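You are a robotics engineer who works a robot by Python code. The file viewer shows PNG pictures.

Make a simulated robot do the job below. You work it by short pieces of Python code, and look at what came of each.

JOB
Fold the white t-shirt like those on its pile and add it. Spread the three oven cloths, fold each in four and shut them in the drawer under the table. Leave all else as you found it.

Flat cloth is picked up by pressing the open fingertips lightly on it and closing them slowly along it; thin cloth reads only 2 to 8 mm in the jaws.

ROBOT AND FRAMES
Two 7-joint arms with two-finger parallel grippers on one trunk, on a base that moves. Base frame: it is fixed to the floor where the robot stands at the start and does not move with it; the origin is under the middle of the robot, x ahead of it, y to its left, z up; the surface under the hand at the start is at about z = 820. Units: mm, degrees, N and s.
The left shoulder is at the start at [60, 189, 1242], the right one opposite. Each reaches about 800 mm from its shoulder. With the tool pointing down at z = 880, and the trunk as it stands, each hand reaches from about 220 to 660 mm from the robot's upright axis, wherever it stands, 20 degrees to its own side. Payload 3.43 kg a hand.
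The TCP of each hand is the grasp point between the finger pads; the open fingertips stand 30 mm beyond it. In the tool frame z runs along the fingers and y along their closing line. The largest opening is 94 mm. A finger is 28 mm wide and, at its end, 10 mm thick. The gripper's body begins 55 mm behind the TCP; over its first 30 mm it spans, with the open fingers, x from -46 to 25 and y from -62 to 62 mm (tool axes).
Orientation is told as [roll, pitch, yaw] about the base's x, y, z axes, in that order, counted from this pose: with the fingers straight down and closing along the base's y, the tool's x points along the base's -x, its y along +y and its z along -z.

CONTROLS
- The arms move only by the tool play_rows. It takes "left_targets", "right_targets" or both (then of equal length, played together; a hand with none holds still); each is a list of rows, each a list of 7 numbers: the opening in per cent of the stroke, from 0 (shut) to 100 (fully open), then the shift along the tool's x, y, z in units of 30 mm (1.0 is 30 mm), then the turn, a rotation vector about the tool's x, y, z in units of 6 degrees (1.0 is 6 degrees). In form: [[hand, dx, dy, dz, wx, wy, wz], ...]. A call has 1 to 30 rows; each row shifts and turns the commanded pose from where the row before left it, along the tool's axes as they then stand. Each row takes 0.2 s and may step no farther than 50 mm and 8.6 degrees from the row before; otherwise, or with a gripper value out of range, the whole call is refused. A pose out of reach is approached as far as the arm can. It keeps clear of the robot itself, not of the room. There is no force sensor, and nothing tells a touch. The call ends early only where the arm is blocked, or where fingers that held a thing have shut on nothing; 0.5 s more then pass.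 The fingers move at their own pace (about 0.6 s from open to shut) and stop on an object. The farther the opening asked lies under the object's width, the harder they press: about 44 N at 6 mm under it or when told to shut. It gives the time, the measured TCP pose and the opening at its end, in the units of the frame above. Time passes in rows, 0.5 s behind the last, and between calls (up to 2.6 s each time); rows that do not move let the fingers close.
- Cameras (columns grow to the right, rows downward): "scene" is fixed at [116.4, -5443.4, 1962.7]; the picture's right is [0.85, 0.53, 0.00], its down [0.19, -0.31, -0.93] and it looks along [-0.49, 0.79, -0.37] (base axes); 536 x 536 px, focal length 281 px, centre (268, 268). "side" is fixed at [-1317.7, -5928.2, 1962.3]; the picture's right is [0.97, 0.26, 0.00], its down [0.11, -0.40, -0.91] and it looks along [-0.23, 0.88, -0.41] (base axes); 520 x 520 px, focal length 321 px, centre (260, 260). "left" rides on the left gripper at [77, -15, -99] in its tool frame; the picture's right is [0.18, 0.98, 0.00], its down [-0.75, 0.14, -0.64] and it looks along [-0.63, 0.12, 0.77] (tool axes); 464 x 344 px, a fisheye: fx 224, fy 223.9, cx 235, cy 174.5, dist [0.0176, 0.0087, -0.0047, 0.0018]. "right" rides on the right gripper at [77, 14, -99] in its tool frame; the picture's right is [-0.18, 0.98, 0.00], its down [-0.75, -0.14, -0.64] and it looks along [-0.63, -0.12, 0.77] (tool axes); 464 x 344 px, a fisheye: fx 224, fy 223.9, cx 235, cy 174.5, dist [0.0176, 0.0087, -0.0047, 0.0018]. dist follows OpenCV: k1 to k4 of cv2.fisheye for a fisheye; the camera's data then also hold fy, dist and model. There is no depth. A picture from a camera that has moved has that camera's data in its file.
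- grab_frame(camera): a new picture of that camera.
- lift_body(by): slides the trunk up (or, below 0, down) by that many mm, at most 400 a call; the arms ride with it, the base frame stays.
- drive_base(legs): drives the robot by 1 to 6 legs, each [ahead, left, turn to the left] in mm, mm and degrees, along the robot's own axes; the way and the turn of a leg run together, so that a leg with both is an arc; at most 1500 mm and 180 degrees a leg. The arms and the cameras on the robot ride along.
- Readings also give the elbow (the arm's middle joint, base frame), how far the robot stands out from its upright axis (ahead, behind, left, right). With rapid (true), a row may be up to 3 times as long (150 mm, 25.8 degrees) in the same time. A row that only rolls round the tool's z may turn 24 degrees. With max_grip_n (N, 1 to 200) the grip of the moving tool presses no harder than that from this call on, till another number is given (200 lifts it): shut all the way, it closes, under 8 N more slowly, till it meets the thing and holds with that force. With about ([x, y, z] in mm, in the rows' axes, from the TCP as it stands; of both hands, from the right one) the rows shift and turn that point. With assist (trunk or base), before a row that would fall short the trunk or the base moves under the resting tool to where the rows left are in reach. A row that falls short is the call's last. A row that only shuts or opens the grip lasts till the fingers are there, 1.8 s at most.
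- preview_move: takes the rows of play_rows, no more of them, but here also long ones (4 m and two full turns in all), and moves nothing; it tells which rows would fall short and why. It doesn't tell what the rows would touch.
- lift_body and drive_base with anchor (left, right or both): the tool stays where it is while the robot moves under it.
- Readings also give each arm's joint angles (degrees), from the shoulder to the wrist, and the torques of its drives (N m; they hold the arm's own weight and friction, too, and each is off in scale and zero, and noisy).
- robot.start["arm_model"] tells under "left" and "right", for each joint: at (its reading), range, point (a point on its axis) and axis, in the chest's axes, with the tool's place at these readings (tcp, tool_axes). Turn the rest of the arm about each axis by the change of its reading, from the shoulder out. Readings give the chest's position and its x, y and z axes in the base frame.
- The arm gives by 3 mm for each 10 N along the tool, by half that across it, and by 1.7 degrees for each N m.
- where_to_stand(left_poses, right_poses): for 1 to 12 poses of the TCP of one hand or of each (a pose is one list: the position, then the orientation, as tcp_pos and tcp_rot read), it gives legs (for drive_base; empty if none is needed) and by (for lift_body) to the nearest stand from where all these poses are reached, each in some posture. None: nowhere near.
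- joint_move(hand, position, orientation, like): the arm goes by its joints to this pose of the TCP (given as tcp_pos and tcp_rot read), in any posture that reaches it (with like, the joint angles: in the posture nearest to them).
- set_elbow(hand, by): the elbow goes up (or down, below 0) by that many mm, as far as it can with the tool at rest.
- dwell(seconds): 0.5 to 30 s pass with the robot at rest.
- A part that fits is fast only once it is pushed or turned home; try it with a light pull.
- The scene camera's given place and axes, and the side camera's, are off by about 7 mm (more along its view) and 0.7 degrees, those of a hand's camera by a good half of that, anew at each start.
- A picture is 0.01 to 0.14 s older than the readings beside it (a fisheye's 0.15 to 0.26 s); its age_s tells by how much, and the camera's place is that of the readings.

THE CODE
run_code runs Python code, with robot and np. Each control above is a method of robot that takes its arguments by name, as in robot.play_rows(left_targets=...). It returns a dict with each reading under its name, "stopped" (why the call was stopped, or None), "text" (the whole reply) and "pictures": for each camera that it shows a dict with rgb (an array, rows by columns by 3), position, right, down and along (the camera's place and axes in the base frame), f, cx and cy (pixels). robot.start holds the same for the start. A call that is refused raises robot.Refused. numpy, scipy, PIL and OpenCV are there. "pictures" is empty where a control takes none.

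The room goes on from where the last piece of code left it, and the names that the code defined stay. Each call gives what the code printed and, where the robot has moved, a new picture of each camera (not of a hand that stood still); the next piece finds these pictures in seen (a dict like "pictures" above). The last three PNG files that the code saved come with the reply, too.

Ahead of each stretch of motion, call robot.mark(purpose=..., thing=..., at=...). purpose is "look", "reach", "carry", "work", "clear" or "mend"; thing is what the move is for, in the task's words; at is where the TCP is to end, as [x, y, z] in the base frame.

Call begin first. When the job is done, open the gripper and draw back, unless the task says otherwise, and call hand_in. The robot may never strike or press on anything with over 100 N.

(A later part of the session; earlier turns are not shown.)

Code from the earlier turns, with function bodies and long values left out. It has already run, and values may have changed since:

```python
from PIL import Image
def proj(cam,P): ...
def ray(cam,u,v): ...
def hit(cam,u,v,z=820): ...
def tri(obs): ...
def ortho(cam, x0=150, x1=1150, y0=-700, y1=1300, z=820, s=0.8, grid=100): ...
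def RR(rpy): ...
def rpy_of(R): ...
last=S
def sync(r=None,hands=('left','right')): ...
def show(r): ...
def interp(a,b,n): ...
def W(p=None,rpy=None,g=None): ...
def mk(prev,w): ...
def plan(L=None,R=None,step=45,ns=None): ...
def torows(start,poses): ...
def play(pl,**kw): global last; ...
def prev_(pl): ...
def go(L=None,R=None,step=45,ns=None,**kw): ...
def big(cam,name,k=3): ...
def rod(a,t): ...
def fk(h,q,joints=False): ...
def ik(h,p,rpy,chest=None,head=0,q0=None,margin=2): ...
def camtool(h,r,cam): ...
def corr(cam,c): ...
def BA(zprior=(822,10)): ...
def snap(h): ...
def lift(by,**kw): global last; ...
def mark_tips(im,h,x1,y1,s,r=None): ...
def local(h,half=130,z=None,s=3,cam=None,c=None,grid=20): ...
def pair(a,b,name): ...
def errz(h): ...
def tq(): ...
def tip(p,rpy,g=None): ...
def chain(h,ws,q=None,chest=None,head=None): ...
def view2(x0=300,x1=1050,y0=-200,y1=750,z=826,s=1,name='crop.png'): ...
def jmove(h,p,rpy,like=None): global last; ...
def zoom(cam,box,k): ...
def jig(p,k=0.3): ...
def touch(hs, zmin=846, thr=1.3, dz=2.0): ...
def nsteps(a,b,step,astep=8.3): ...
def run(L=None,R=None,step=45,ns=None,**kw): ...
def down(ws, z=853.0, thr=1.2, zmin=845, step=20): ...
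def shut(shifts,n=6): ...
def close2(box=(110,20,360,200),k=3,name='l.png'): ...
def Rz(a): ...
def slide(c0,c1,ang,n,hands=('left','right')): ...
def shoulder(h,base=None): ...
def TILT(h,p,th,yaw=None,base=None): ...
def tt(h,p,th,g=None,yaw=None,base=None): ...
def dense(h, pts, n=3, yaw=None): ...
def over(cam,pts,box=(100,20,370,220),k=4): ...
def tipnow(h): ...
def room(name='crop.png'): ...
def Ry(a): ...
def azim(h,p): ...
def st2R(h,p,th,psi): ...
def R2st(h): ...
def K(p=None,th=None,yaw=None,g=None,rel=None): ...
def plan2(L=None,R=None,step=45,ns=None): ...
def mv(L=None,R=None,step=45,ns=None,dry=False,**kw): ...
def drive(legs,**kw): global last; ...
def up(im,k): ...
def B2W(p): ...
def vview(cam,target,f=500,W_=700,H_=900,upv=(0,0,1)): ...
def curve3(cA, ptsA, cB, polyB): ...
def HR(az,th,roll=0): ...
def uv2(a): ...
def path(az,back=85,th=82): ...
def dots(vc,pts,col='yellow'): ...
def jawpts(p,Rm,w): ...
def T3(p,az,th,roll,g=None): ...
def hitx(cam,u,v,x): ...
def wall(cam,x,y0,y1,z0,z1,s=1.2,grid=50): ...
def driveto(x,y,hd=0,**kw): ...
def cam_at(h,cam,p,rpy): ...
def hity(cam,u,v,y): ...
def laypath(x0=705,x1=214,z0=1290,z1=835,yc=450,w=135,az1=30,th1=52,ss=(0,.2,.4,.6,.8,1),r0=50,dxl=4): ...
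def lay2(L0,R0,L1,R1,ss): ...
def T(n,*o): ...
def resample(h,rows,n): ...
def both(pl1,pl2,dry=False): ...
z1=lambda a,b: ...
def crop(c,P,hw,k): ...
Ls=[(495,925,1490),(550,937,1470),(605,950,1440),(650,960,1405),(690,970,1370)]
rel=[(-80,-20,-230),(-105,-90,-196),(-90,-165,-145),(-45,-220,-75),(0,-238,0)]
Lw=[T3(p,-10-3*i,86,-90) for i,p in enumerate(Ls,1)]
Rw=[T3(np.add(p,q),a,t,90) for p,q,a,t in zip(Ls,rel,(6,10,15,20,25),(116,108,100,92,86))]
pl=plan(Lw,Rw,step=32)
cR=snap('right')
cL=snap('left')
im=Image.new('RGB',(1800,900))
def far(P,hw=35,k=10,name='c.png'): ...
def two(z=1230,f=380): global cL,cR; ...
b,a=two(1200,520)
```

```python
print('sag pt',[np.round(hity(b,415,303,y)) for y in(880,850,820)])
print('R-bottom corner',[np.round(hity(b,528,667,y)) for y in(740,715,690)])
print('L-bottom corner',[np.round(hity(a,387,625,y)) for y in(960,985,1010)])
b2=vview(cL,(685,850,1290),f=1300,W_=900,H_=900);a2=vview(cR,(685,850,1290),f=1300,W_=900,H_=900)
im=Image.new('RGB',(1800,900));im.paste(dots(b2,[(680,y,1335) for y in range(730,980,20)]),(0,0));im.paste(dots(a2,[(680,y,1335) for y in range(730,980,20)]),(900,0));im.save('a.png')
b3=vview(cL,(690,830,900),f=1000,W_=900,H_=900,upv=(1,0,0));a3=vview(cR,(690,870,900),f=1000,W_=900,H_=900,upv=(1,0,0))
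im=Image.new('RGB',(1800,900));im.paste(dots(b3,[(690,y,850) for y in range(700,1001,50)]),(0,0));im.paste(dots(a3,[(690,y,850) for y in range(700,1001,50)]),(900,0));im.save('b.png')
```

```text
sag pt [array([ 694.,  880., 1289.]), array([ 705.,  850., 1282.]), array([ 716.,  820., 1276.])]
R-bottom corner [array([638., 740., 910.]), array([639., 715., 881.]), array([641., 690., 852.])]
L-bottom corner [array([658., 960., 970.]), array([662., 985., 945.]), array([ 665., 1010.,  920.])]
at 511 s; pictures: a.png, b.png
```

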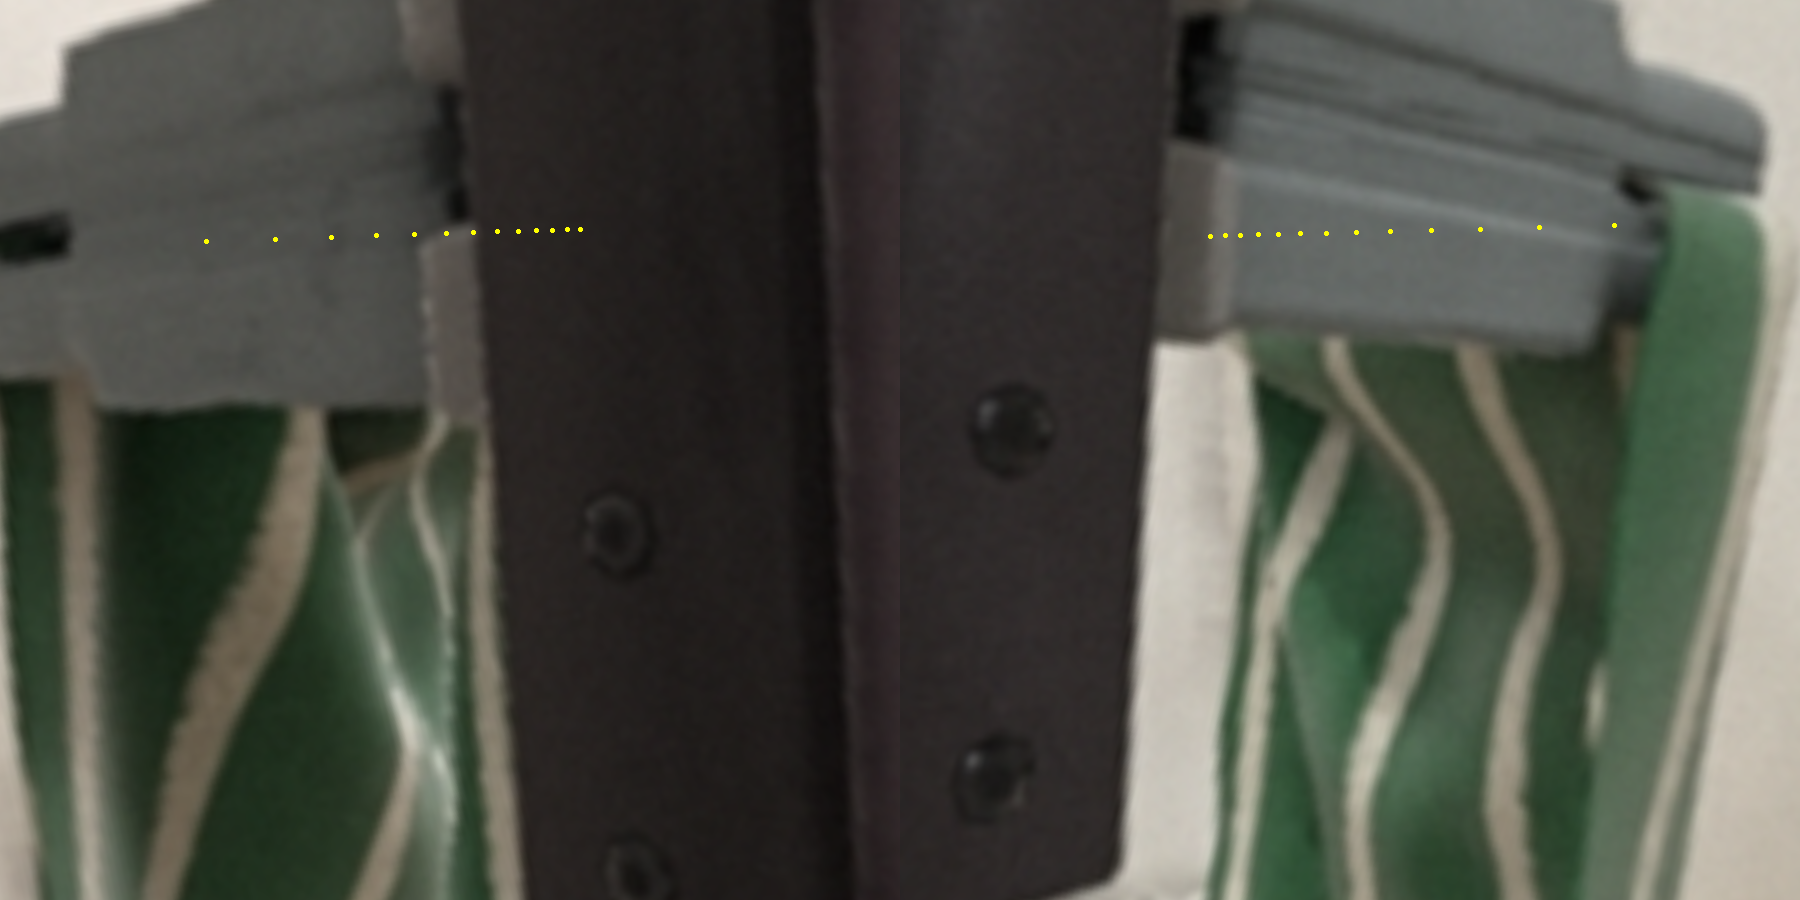

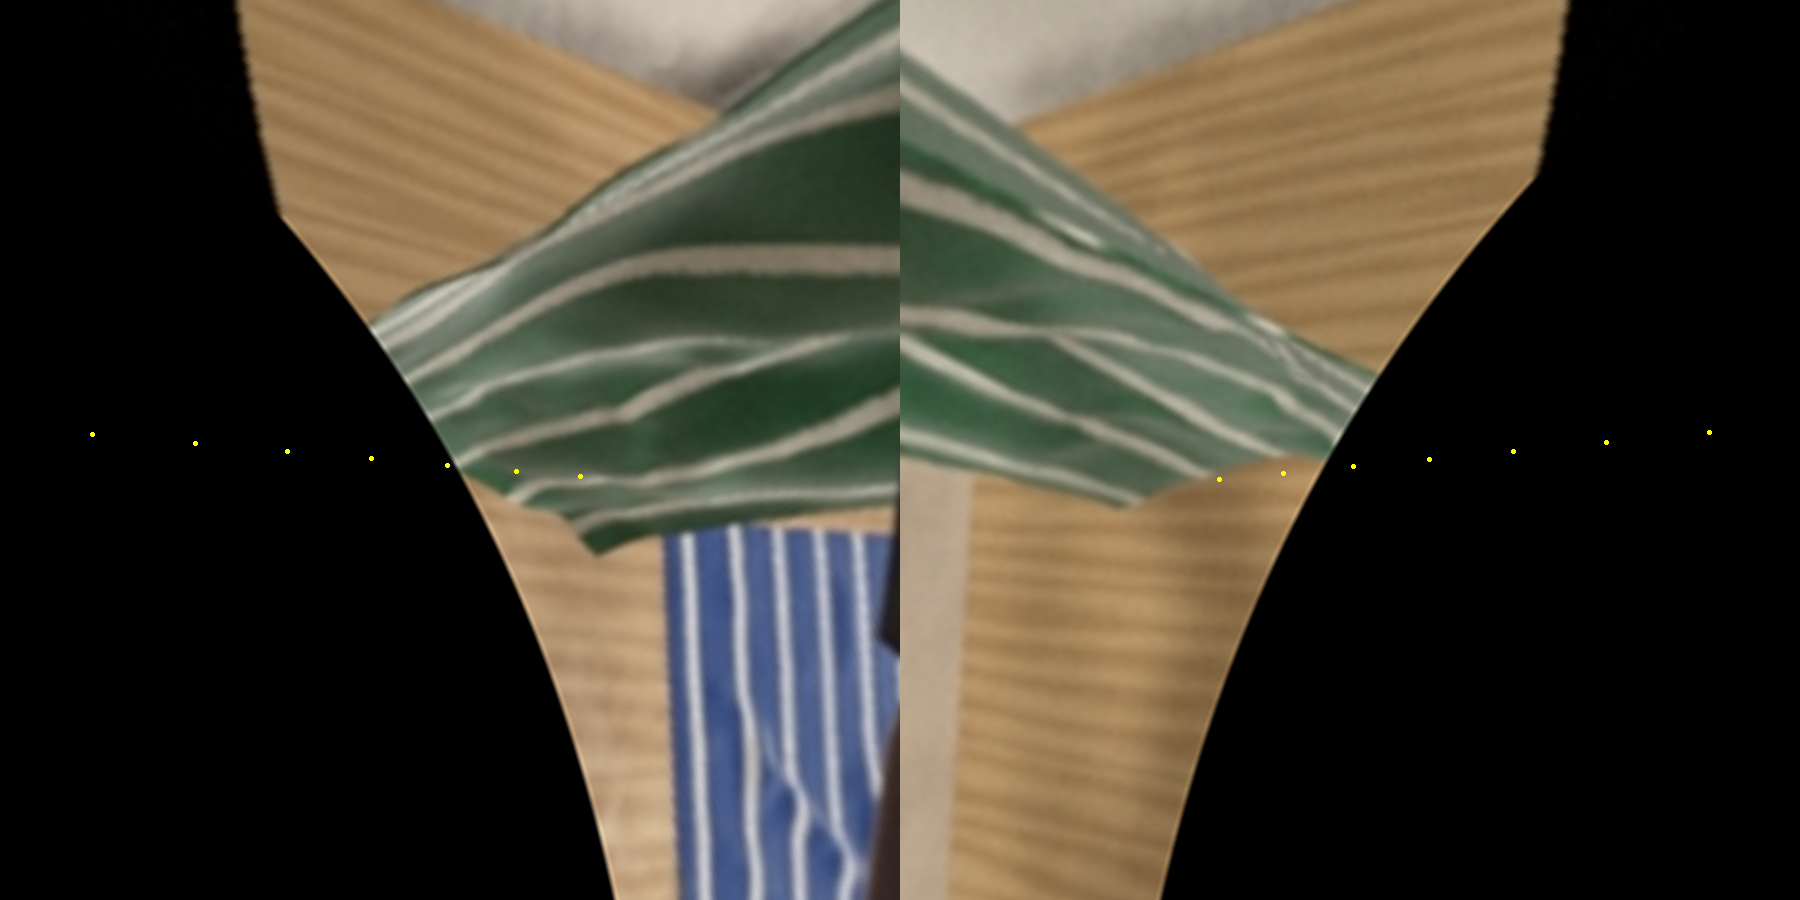

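```python
robot.mark(purpose='work',thing='green oven cloth',at=[200,850,850])
r=run(L=[T3((682,981,1295),-30,81,-90),T3((655,982,1250),-32,78,-90)],R=[T3((662,722,1295),38,78,90),T3((638,722,1250),46,72,90)],step=25)
b,a=two(1080,520);far((660,850,1050),28,12)
```

```text
5 rows: every row is in reach
t 512.5 stopped None base [-126.5, 854.9, -0.7] trunk [-818.0, 172.0]
  left [630.0, 997.8, 1256.8] [78.2, 0.1, -122.2] gap 2.2 err [-0.1  0.2  0.6] q [7.4, 52.4, 2.1, 65.8, -71.3, -40.7, -33.6]
  right [618.9, 701.2, 1258.8] [-72.3, -0.1, 136.0] gap 1.9 err [ 0.7 -0.3 -0.5] q [10.2, 57.1, 5.6, 45.3, -99.0, -53.8, -9.7]
at 513 s; pictures: scene, right, left, side, a.png, c.png
```

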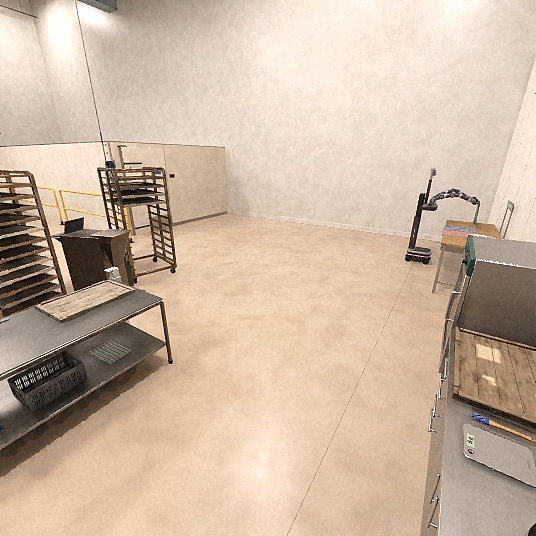

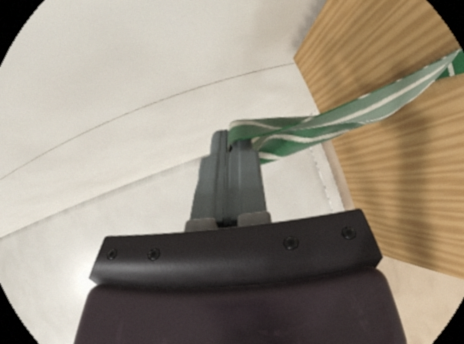

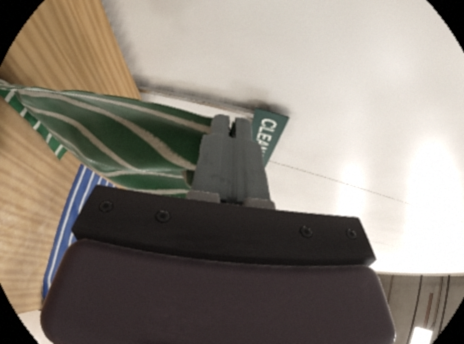

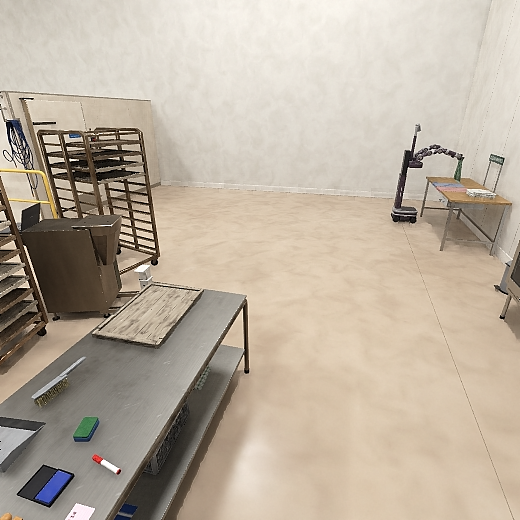

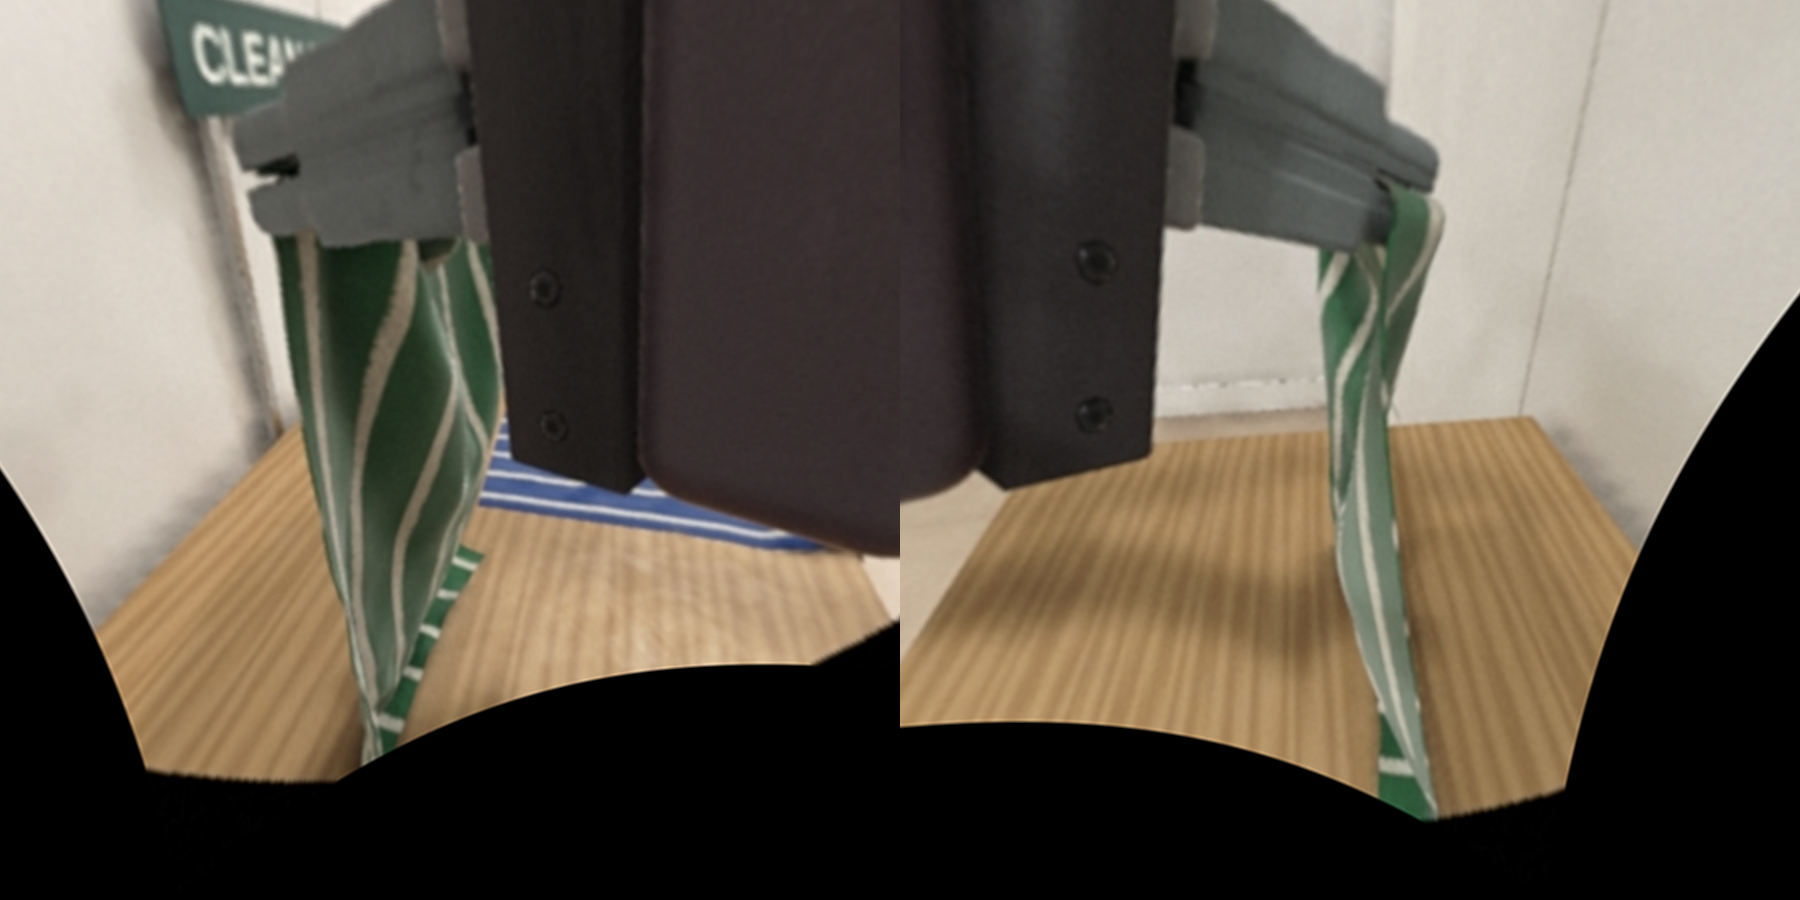

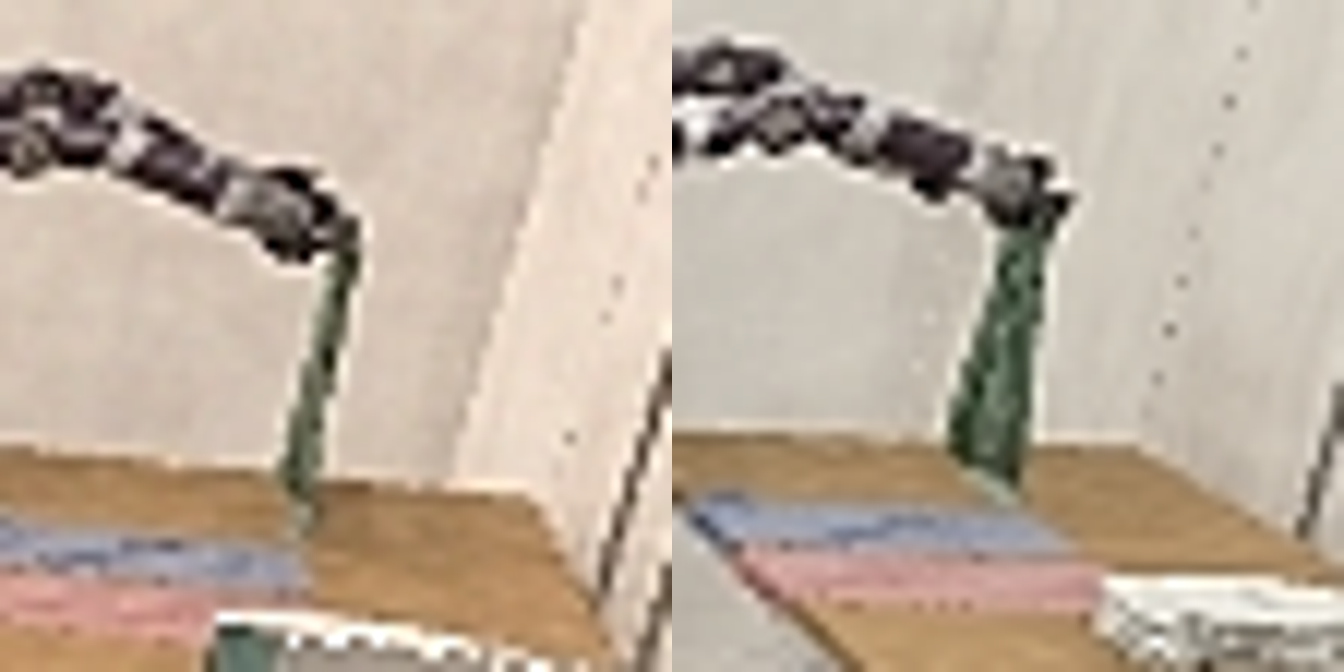

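```python
print(hit(b,483,555,823),hit(b,400,740,823),hit(b,459,545,823))
print(hit(a,480,790,823),hit(a,535,815,823),hit(a,480,710,823),hit(a,520,720,823))
```

```text
[645.42358416 689.39278615 823.        ] [675.12267661 911.54411269 823.        ] [676.05753417 679.9778802  823.        ]
[656.60162989 753.93763719 823.        ] [694.57877818 731.48620779 823.        ] [668.32669919 816.65057818 823.        ] [701.09861579 803.18267231 823.        ]
at 513 s; pictures: none, as the robot has not moved
```

```python
robot.mark(purpose='mend',thing='green oven cloth',at=[560,850,1230])
Lw=[T3((690,982,1300),-30,82,-90),T3((722,982,1308),-27,85,-90),T3((680,982,1288),-28,83,-90),T3((632,982,1260),-30,80,-90),T3((580,982,1212),-32,76,-90)]
Rw=[T3((674,722,1300),38,79,90),T3((708,722,1308),30,85,90),T3((665,722,1288),35,81,90),T3((617,722,1260),41,76,90),T3((565,722,1212),44,72,90)]
r=run(L=Lw,R=Rw,step=[32,20,28,30,36])
b,a=two(1040,520);far((640,850,1020),28,12)
```

```text
10 rows: every row is in reach
t 516.3 stopped None base [-126.5, 854.9, -0.7] trunk [-818.0, 172.0]
  left [555.3, 997.6, 1218.2] [75.9, 0.0, -121.9] gap 2.2 err [-0.   0.2 -1.1] q [8.2, 37.5, 14.2, 84.9, -58.6, -46.5, -53.0]
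  right [544.4, 701.8, 1220.6] [-72.0, 0.0, 134.1] gap 1.9 err [-0.1 -0.4 -0.7] q [11.2, 34.6, 26.0, 67.1, -83.9, -52.3, -34.3]
at 518 s; pictures: scene, right, left, side, a.png, c.png
```

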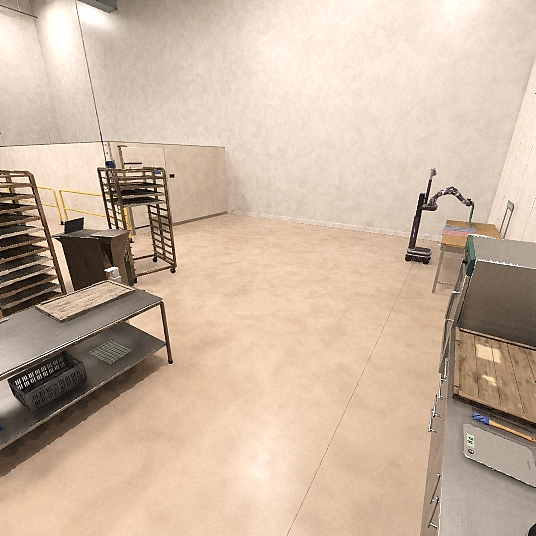

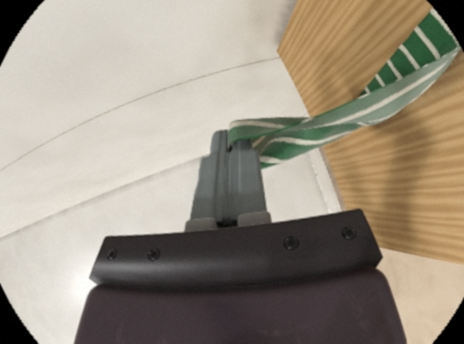

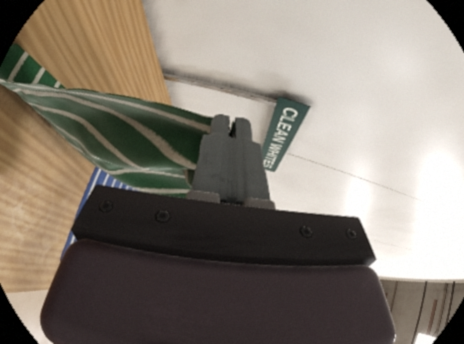

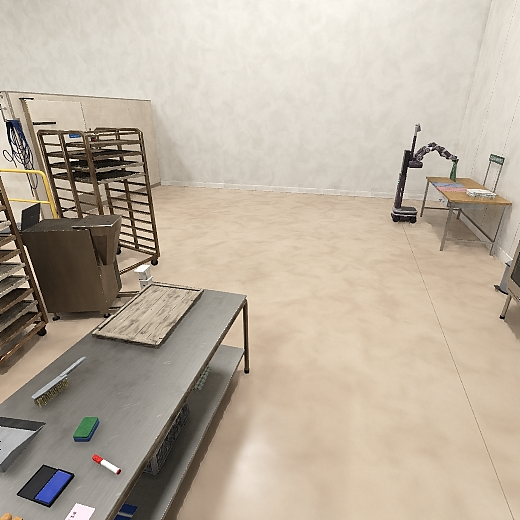

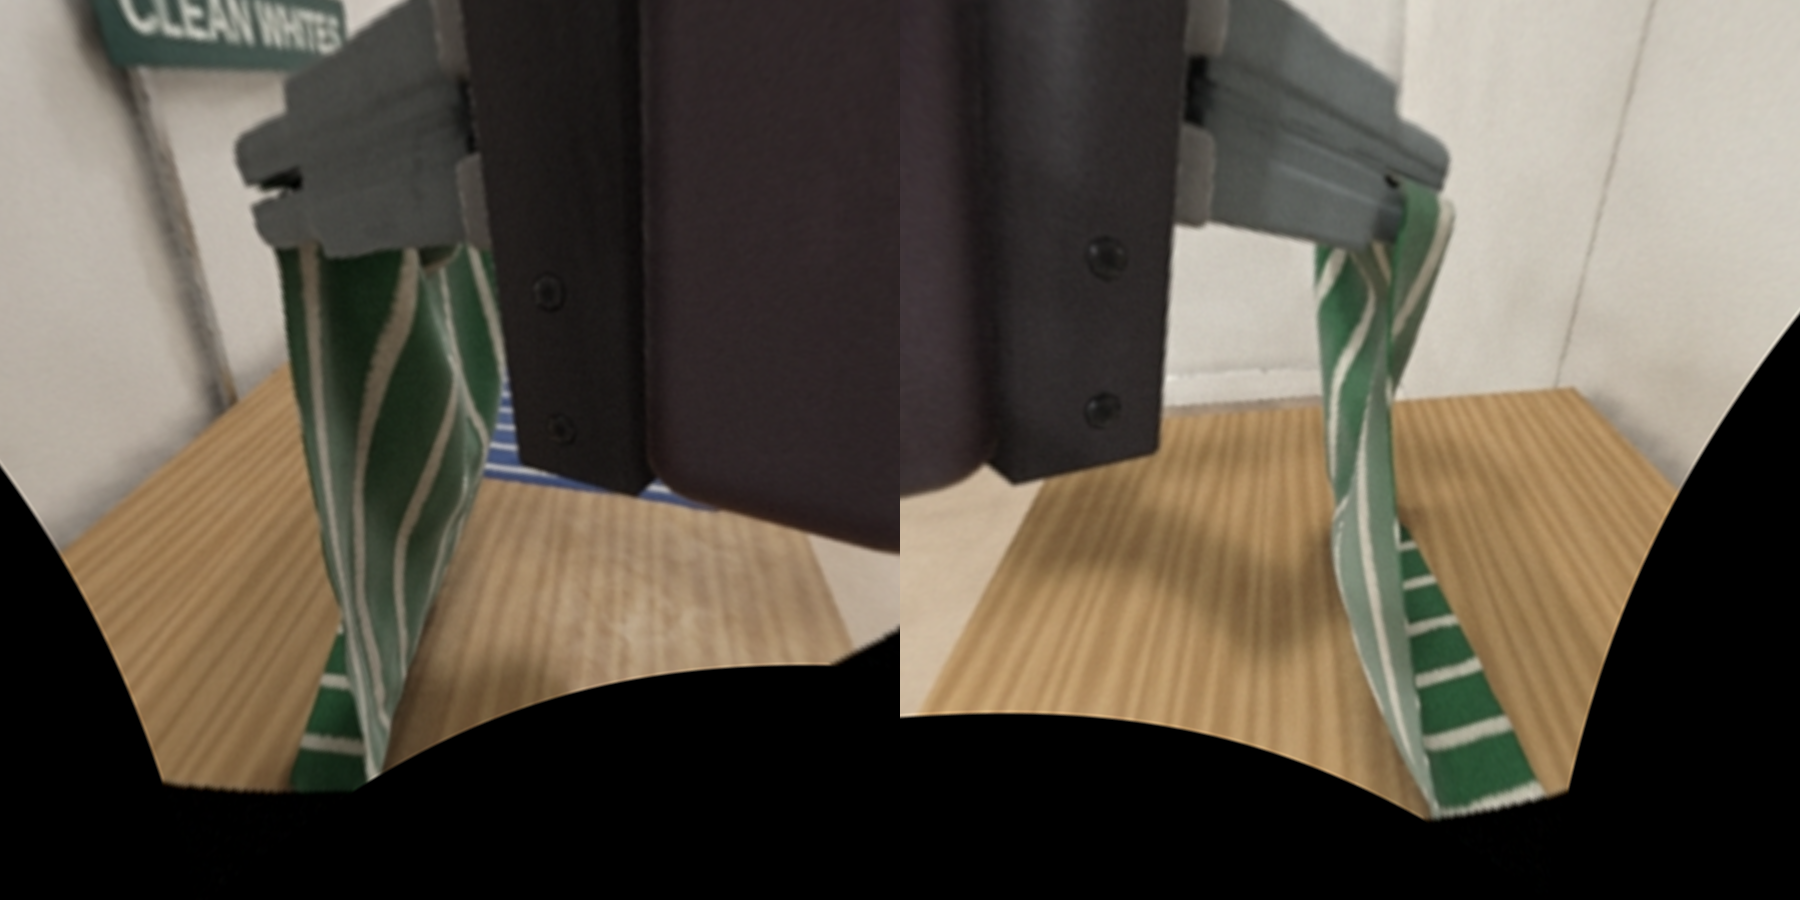

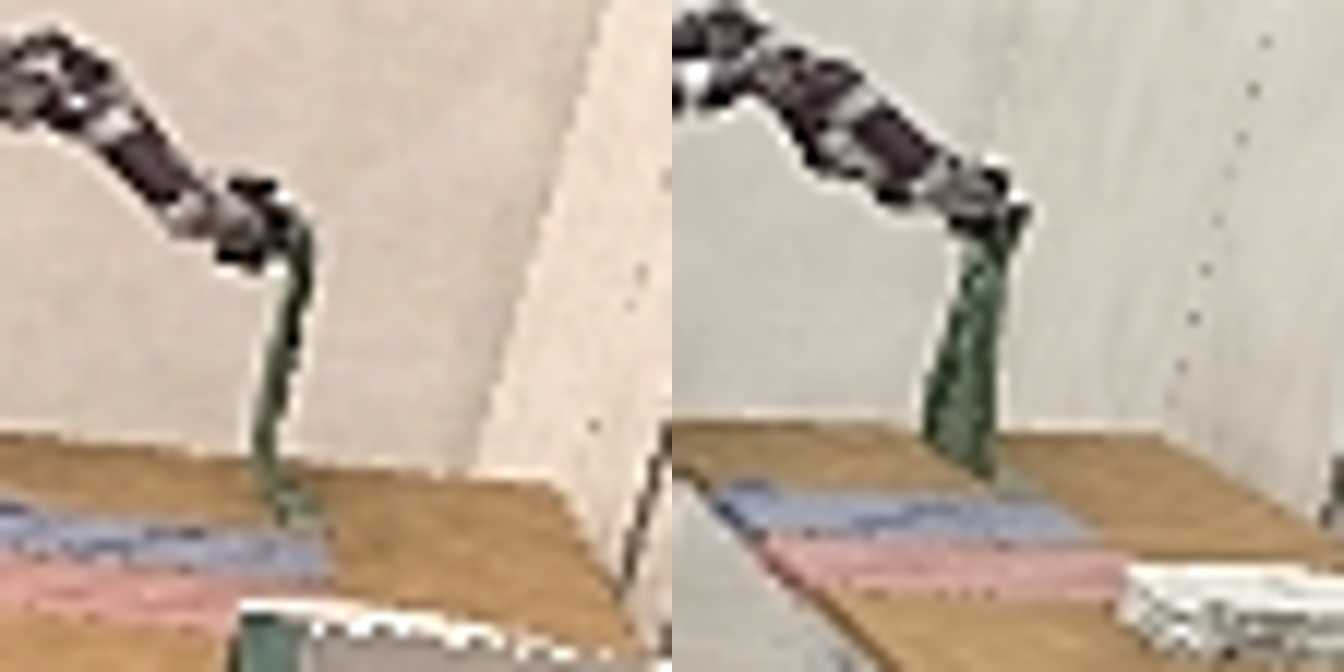

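```python
print([np.round(hit(a,*p,823)) for p in[(502,522),(515,542),(535,578),(555,618),(578,665),(607,722),(640,790)]])
print([np.round(hit(b,*p,823)) for p in[(338,627),(322,680),(302,742)]])
robot.mark(purpose='work',thing='green oven cloth',at=[200,850,850])
Lw,Rw=lay2(((580,982,1212),-32,76,-90),((565,722,1212),44,72,90),((232,982,838),-30,52,-90),((216,722,838),32,52,90),(.25,.5,.75,.9))
r=run(L=Lw,R=Rw,step=36)
cR=snap('right'); cL=snap('left')
view2(150,800,560,1120,823,1.2,'a.png')
```

```text
[array([ 657., 1004.,  823.]), array([663., 971., 823.]), array([671., 918., 823.]), array([675., 869., 823.]), array([680., 819., 823.]), array([685., 768., 823.]), array([689., 719., 823.])]
[array([678., 852., 823.]), array([670., 903., 823.]), array([664., 953., 823.])]
15 rows: every row is in reach
t 521.6 stopped None base [-126.5, 854.9, -0.7] trunk [-818.0, 172.0]
  left [244.8, 994.4, 893.0] [54.2, 0.0, -120.3] gap 2.2 err [-0.9  0.1  0.1] q [12.9, 55.8, 47.2, 107.6, -34.2, -78.5, -110.7]
  right [230.0, 709.2, 893.1] [-53.6, -0.2, 123.0] gap 1.9 err [-0.6  0.5  0.1] q [15.3, 33.9, 79.0, 86.1, -41.2, -67.2, -105.2]
at 522 s; pictures: scene, right, left, side, a.png
```

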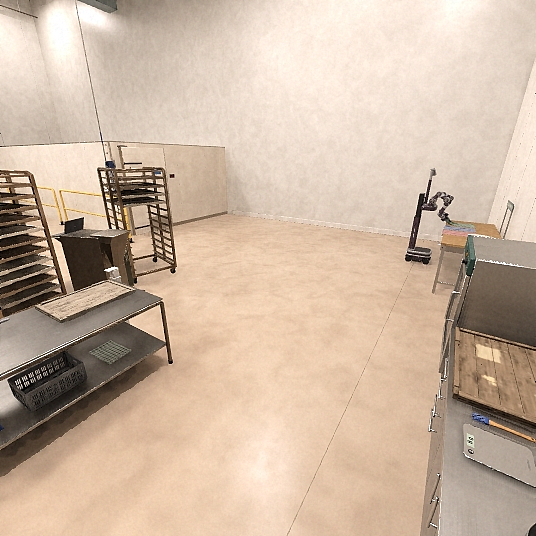

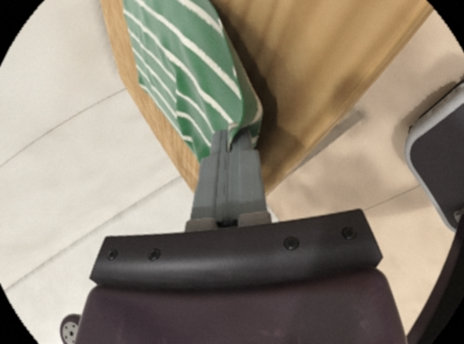

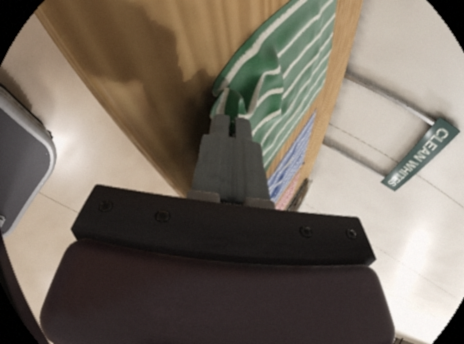

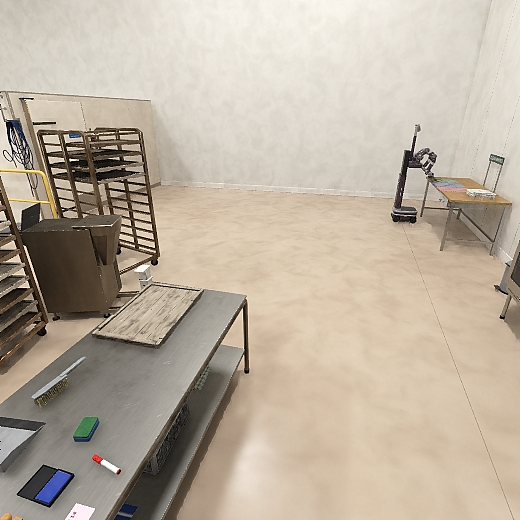

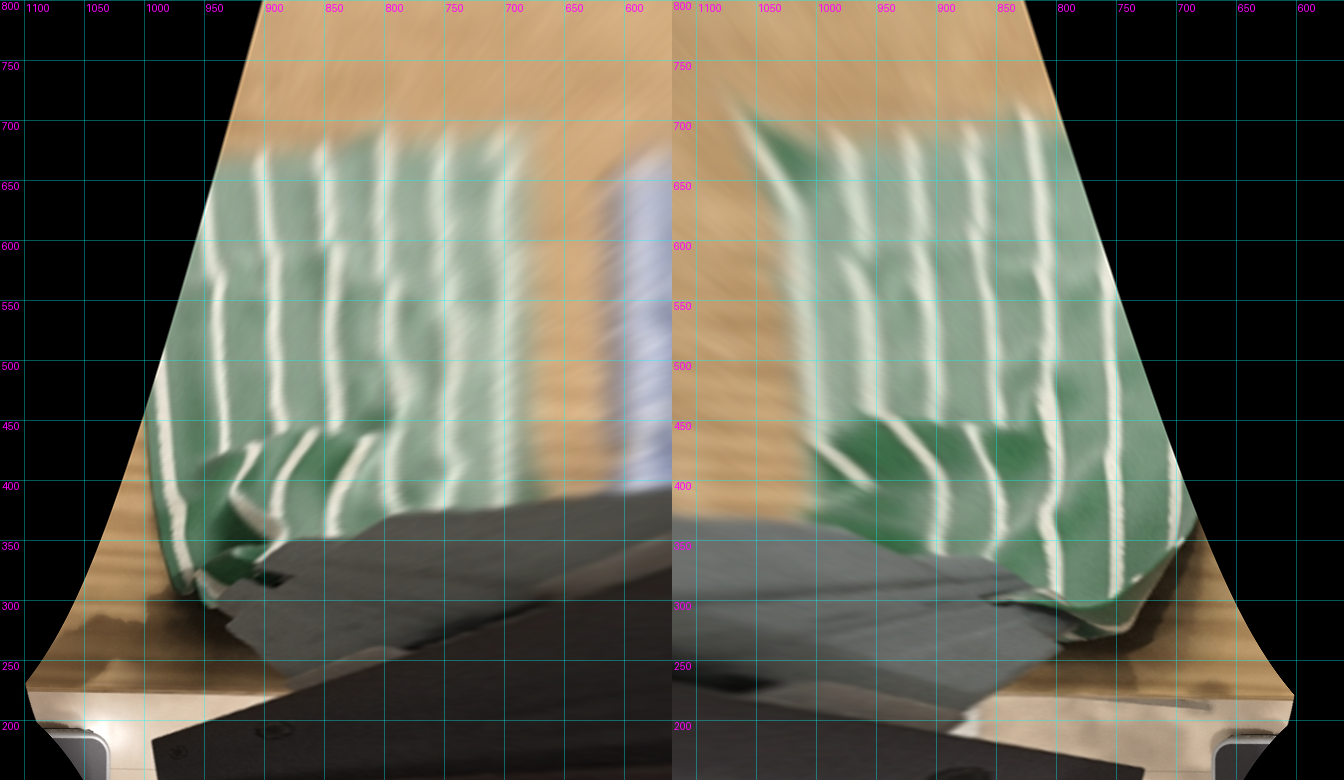

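```python
b=vview(cL,(320,950,850),f=900,W_=950,H_=800);a=vview(cR,(310,770,850),f=900,W_=950,H_=800)
im=Image.new('RGB',(1900,800));im.paste(Image.fromarray(b['rgb']),(0,0));im.paste(Image.fromarray(a['rgb']),(950,0));im.save('a.png');print(tipnow('left'),tipnow('right'))
```

```text
[266.8 982.  875.4] [250.9 722.  875.4]
at 522 s; pictures: a.png
```

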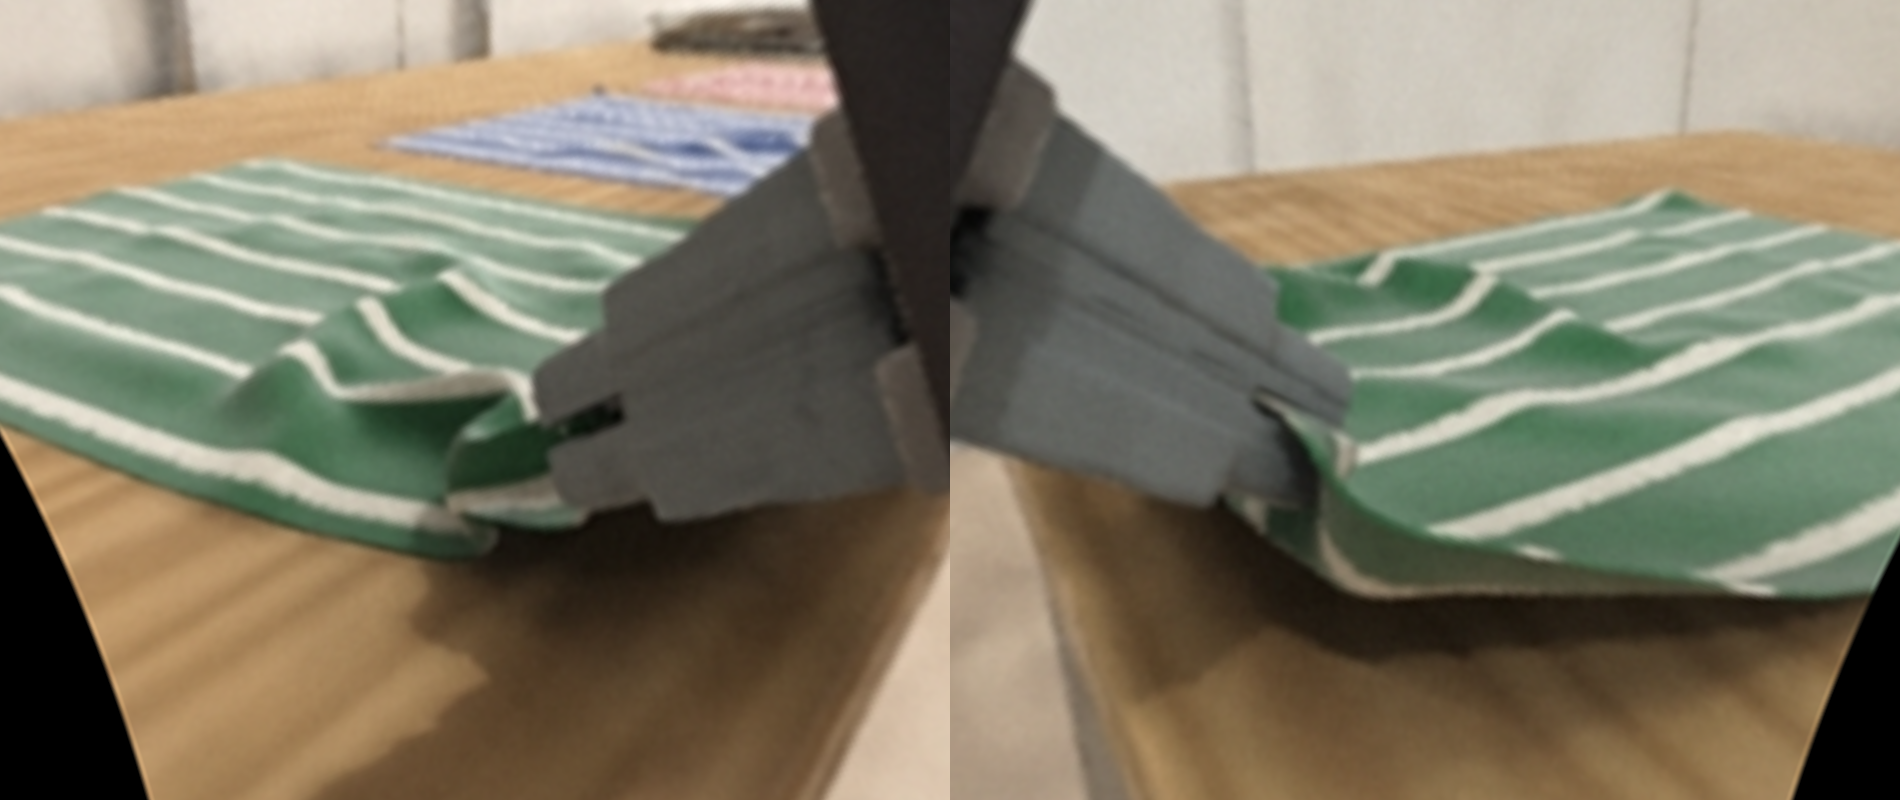

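```python
r=run(L=[T3((232,972,848),-26,53,-90),T3((198,963,834),-22,52,-90)],R=[T3((226,711,848),28,53,90),T3((200,701,834),24,52,90)],step=20)
cl,cr=view2(150,800,560,1120,823,1.2,'a.png');cL,cR=cl,cr
b=vview(cL,(270,930,830),f=700,W_=950,H_=700);a=vview(cR,(270,750,830),f=700,W_=950,H_=700)
im=Image.new('RGB',(1900,700));im.paste(Image.fromarray(b['rgb']),(0,0));im.paste(Image.fromarray(a['rgb']),(950,0));im.save('b.png')
```

```text
5 rows: every row is in reach
t 523.2 stopped None base [-126.5, 854.9, -0.7] trunk [-818.0, 172.0]
  left [175.4, 971.6, 853.0] [51.8, 0.1, -112.0] gap 2.2 err [-0.7 -0.3  0.5] q [-5.7, 64.5, 58.0, 102.6, -12.3, -95.7, -101.3]
  right [178.5, 691.4, 852.8] [-51.8, 0.1, 113.8] gap 1.9 err [0.1 0.  0.3] q [20.1, 44.5, 83.6, 82.8, -34.4, -76.1, -111.8]
at 523 s; pictures: scene, right, left, side, a.png, b.png
```

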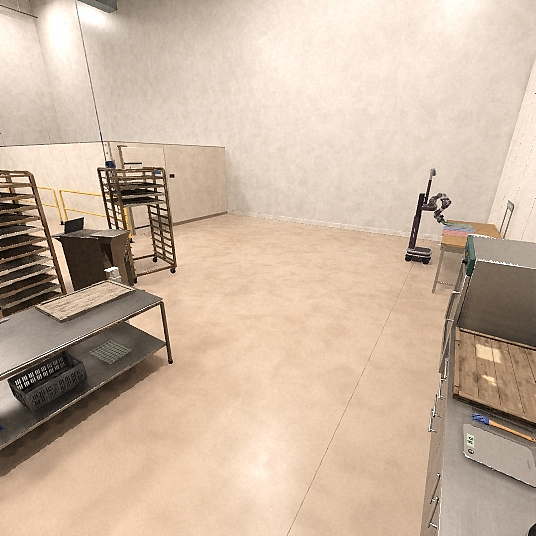

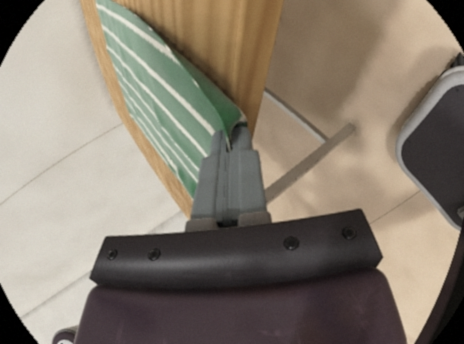

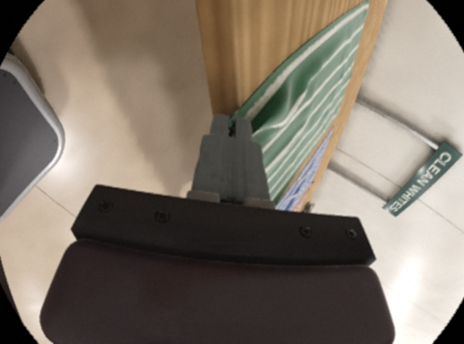

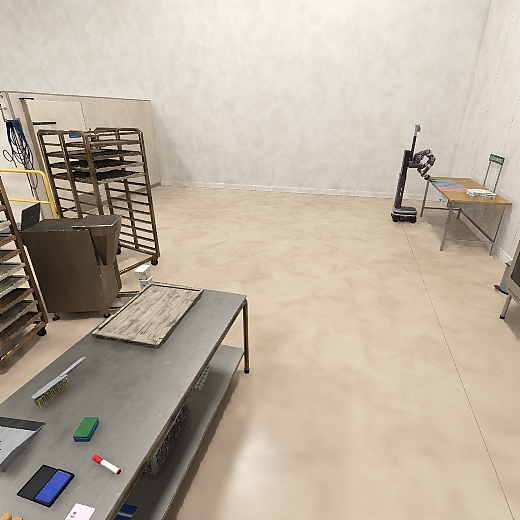

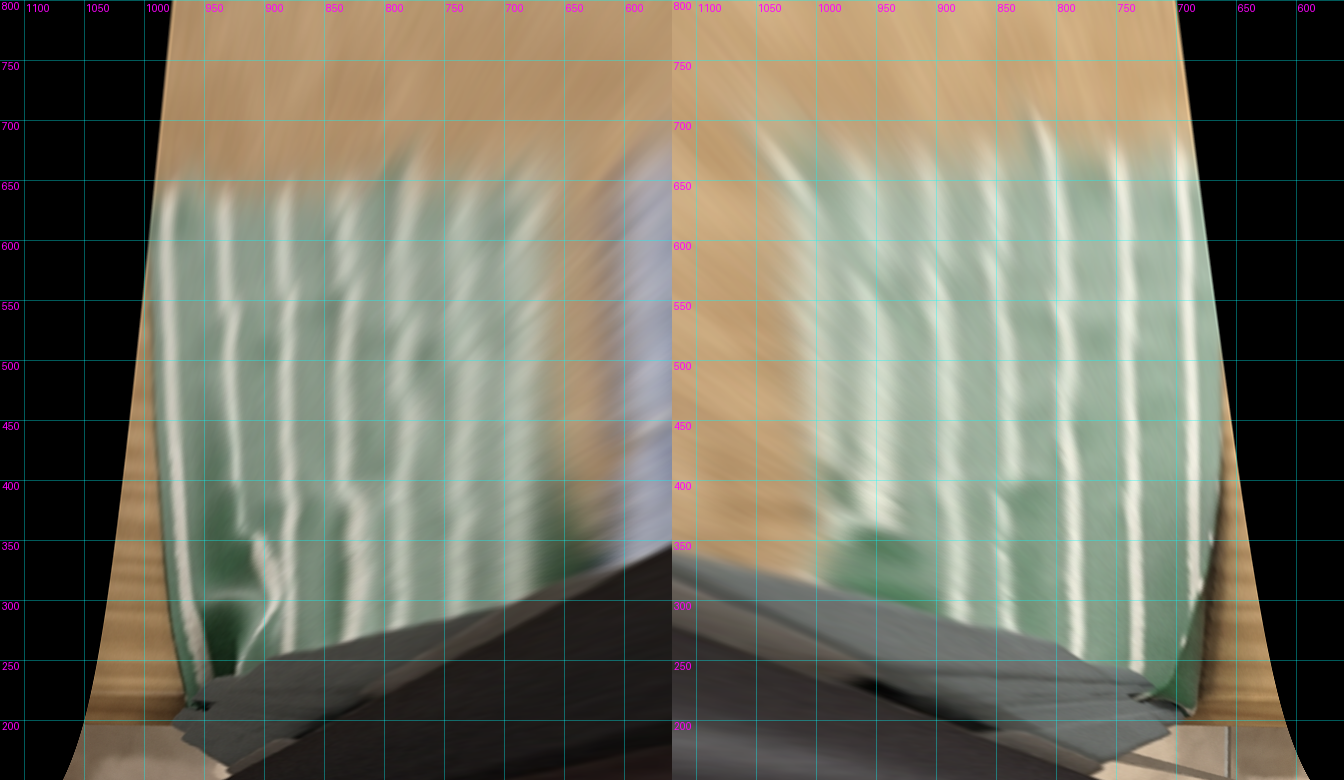

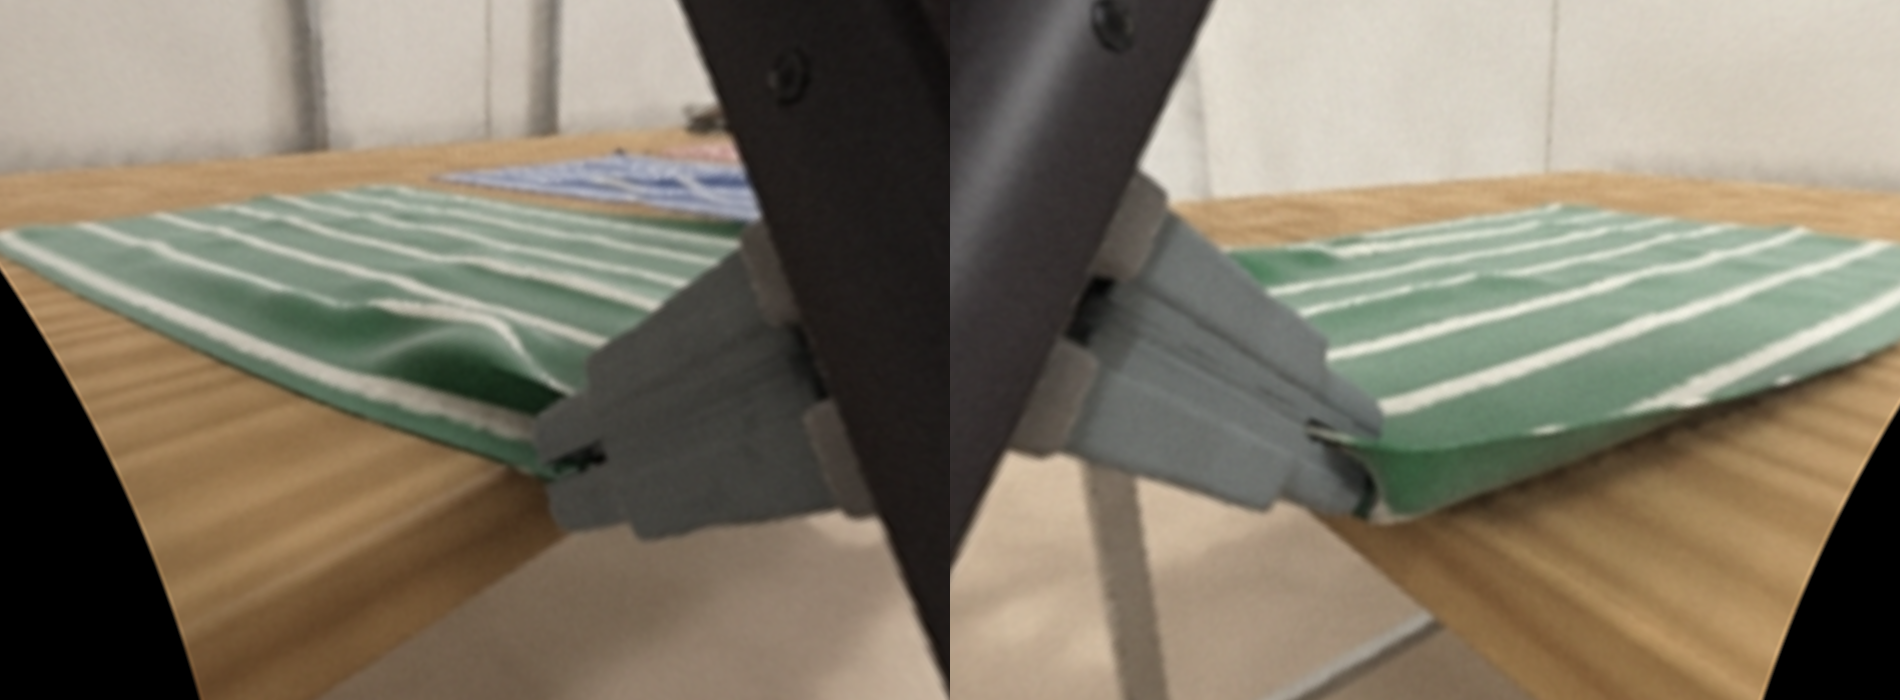

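```python
Lw=[T3((197,969,833),-2,50,-90)];Rw=[T3((197,697,833),58,52,90)]
chain('left',Lw);chain('right',Rw)
r=run(L=Lw,R=Rw,step=20)
cl,cr=view2(150,800,560,1120,823,1.2,'a.png');cL,cR=cl,cr
b=vview(cL,(270,930,830),f=700,W_=950,H_=700);a=vview(cR,(270,720,830),f=700,W_=950,H_=700)
im=Image.new('RGB',(1900,700));im.paste(Image.fromarray(b['rgb']),(0,0));im.paste(Image.fromarray(a['rgb']),(950,0));im.save('b.png')
```

```text
left [174. 970. 852.] [ 50.   0. -92.] 0.0 [-37.  62.  58. 102.  27. -86. -67.]
right [184. 677. 851.] [-52.   0. 148.] 0.0 [  35.   48.   67.   80.  -82.  -52. -109.]
5 rows: every row is in reach
STOPPED t: 525.1
left_tcp_pos: [174.0, 970.6, 852.6]
left_tcp_rot: [50.8, -0.3, -101.3]
left_finger_gap: 2.2
left_joint angles: [-24.8, 67.4, 53.0, 106.5, 10.6, -96.8, -79.7]
left_joint torques: [0.42, -10.02, -1.61, 2.51, 0.16, -1.01, -0.05]
left_elbow: [173.8, 928.0, 1193.0]
right_tcp_pos: [182.1, 684.0, 852.1]
right_tcp_rot: [-52.1, 0.1, 132.8]
right_finger_gap: 1.9
right_joint angles: [33.9, 45.3, 75.9, 81.3, -62.7, -60.0, -115.6]
right_joint torques: [0.52, -7.9, -2.69, -0.02, -0.32, -0.72, -0.02]
right_elbow: [120.9, 534.1, 1241.9]
left joints allow a turn about the tool's z of: [90.0, -250.0]
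r
t 525.1 stopped stopped in row 5 (left hand): the arm was blocked (arm near the robot's body); the commanded pose is now the measured one base [-126.6, 854.9, -0.7] trunk [-814.0, 176.0]
  left [174.0, 970.6, 852.6] [50.8, -0.3, -101.3] gap 2.2 err [-0.   0.8  0.3] q [-24.8, 67.4, 53.0, 106.5, 10.6, -96.8, -79.7]
  right [182.1, 684.0, 852.1] [-52.1, 0.1, 132.8] gap 1.9 err [-2.4  7.   0.6] q [33.9, 45.3, 75.9, 81.3, -62.7, -60.0, -115.6]
Traceback (most recent call last):
  File "code163", line 3, in <module>
    r=run(L=Lw,R=Rw,step=20)
  File "code27", line 10, in run
    if r['stopped']: raise RuntimeError('stopped')
                     ^^^^^^^^^^^^^^^^^^^^^^^^^^^^^
RuntimeError: stopped
at 525 s; pictures: scene, right, left, side
```

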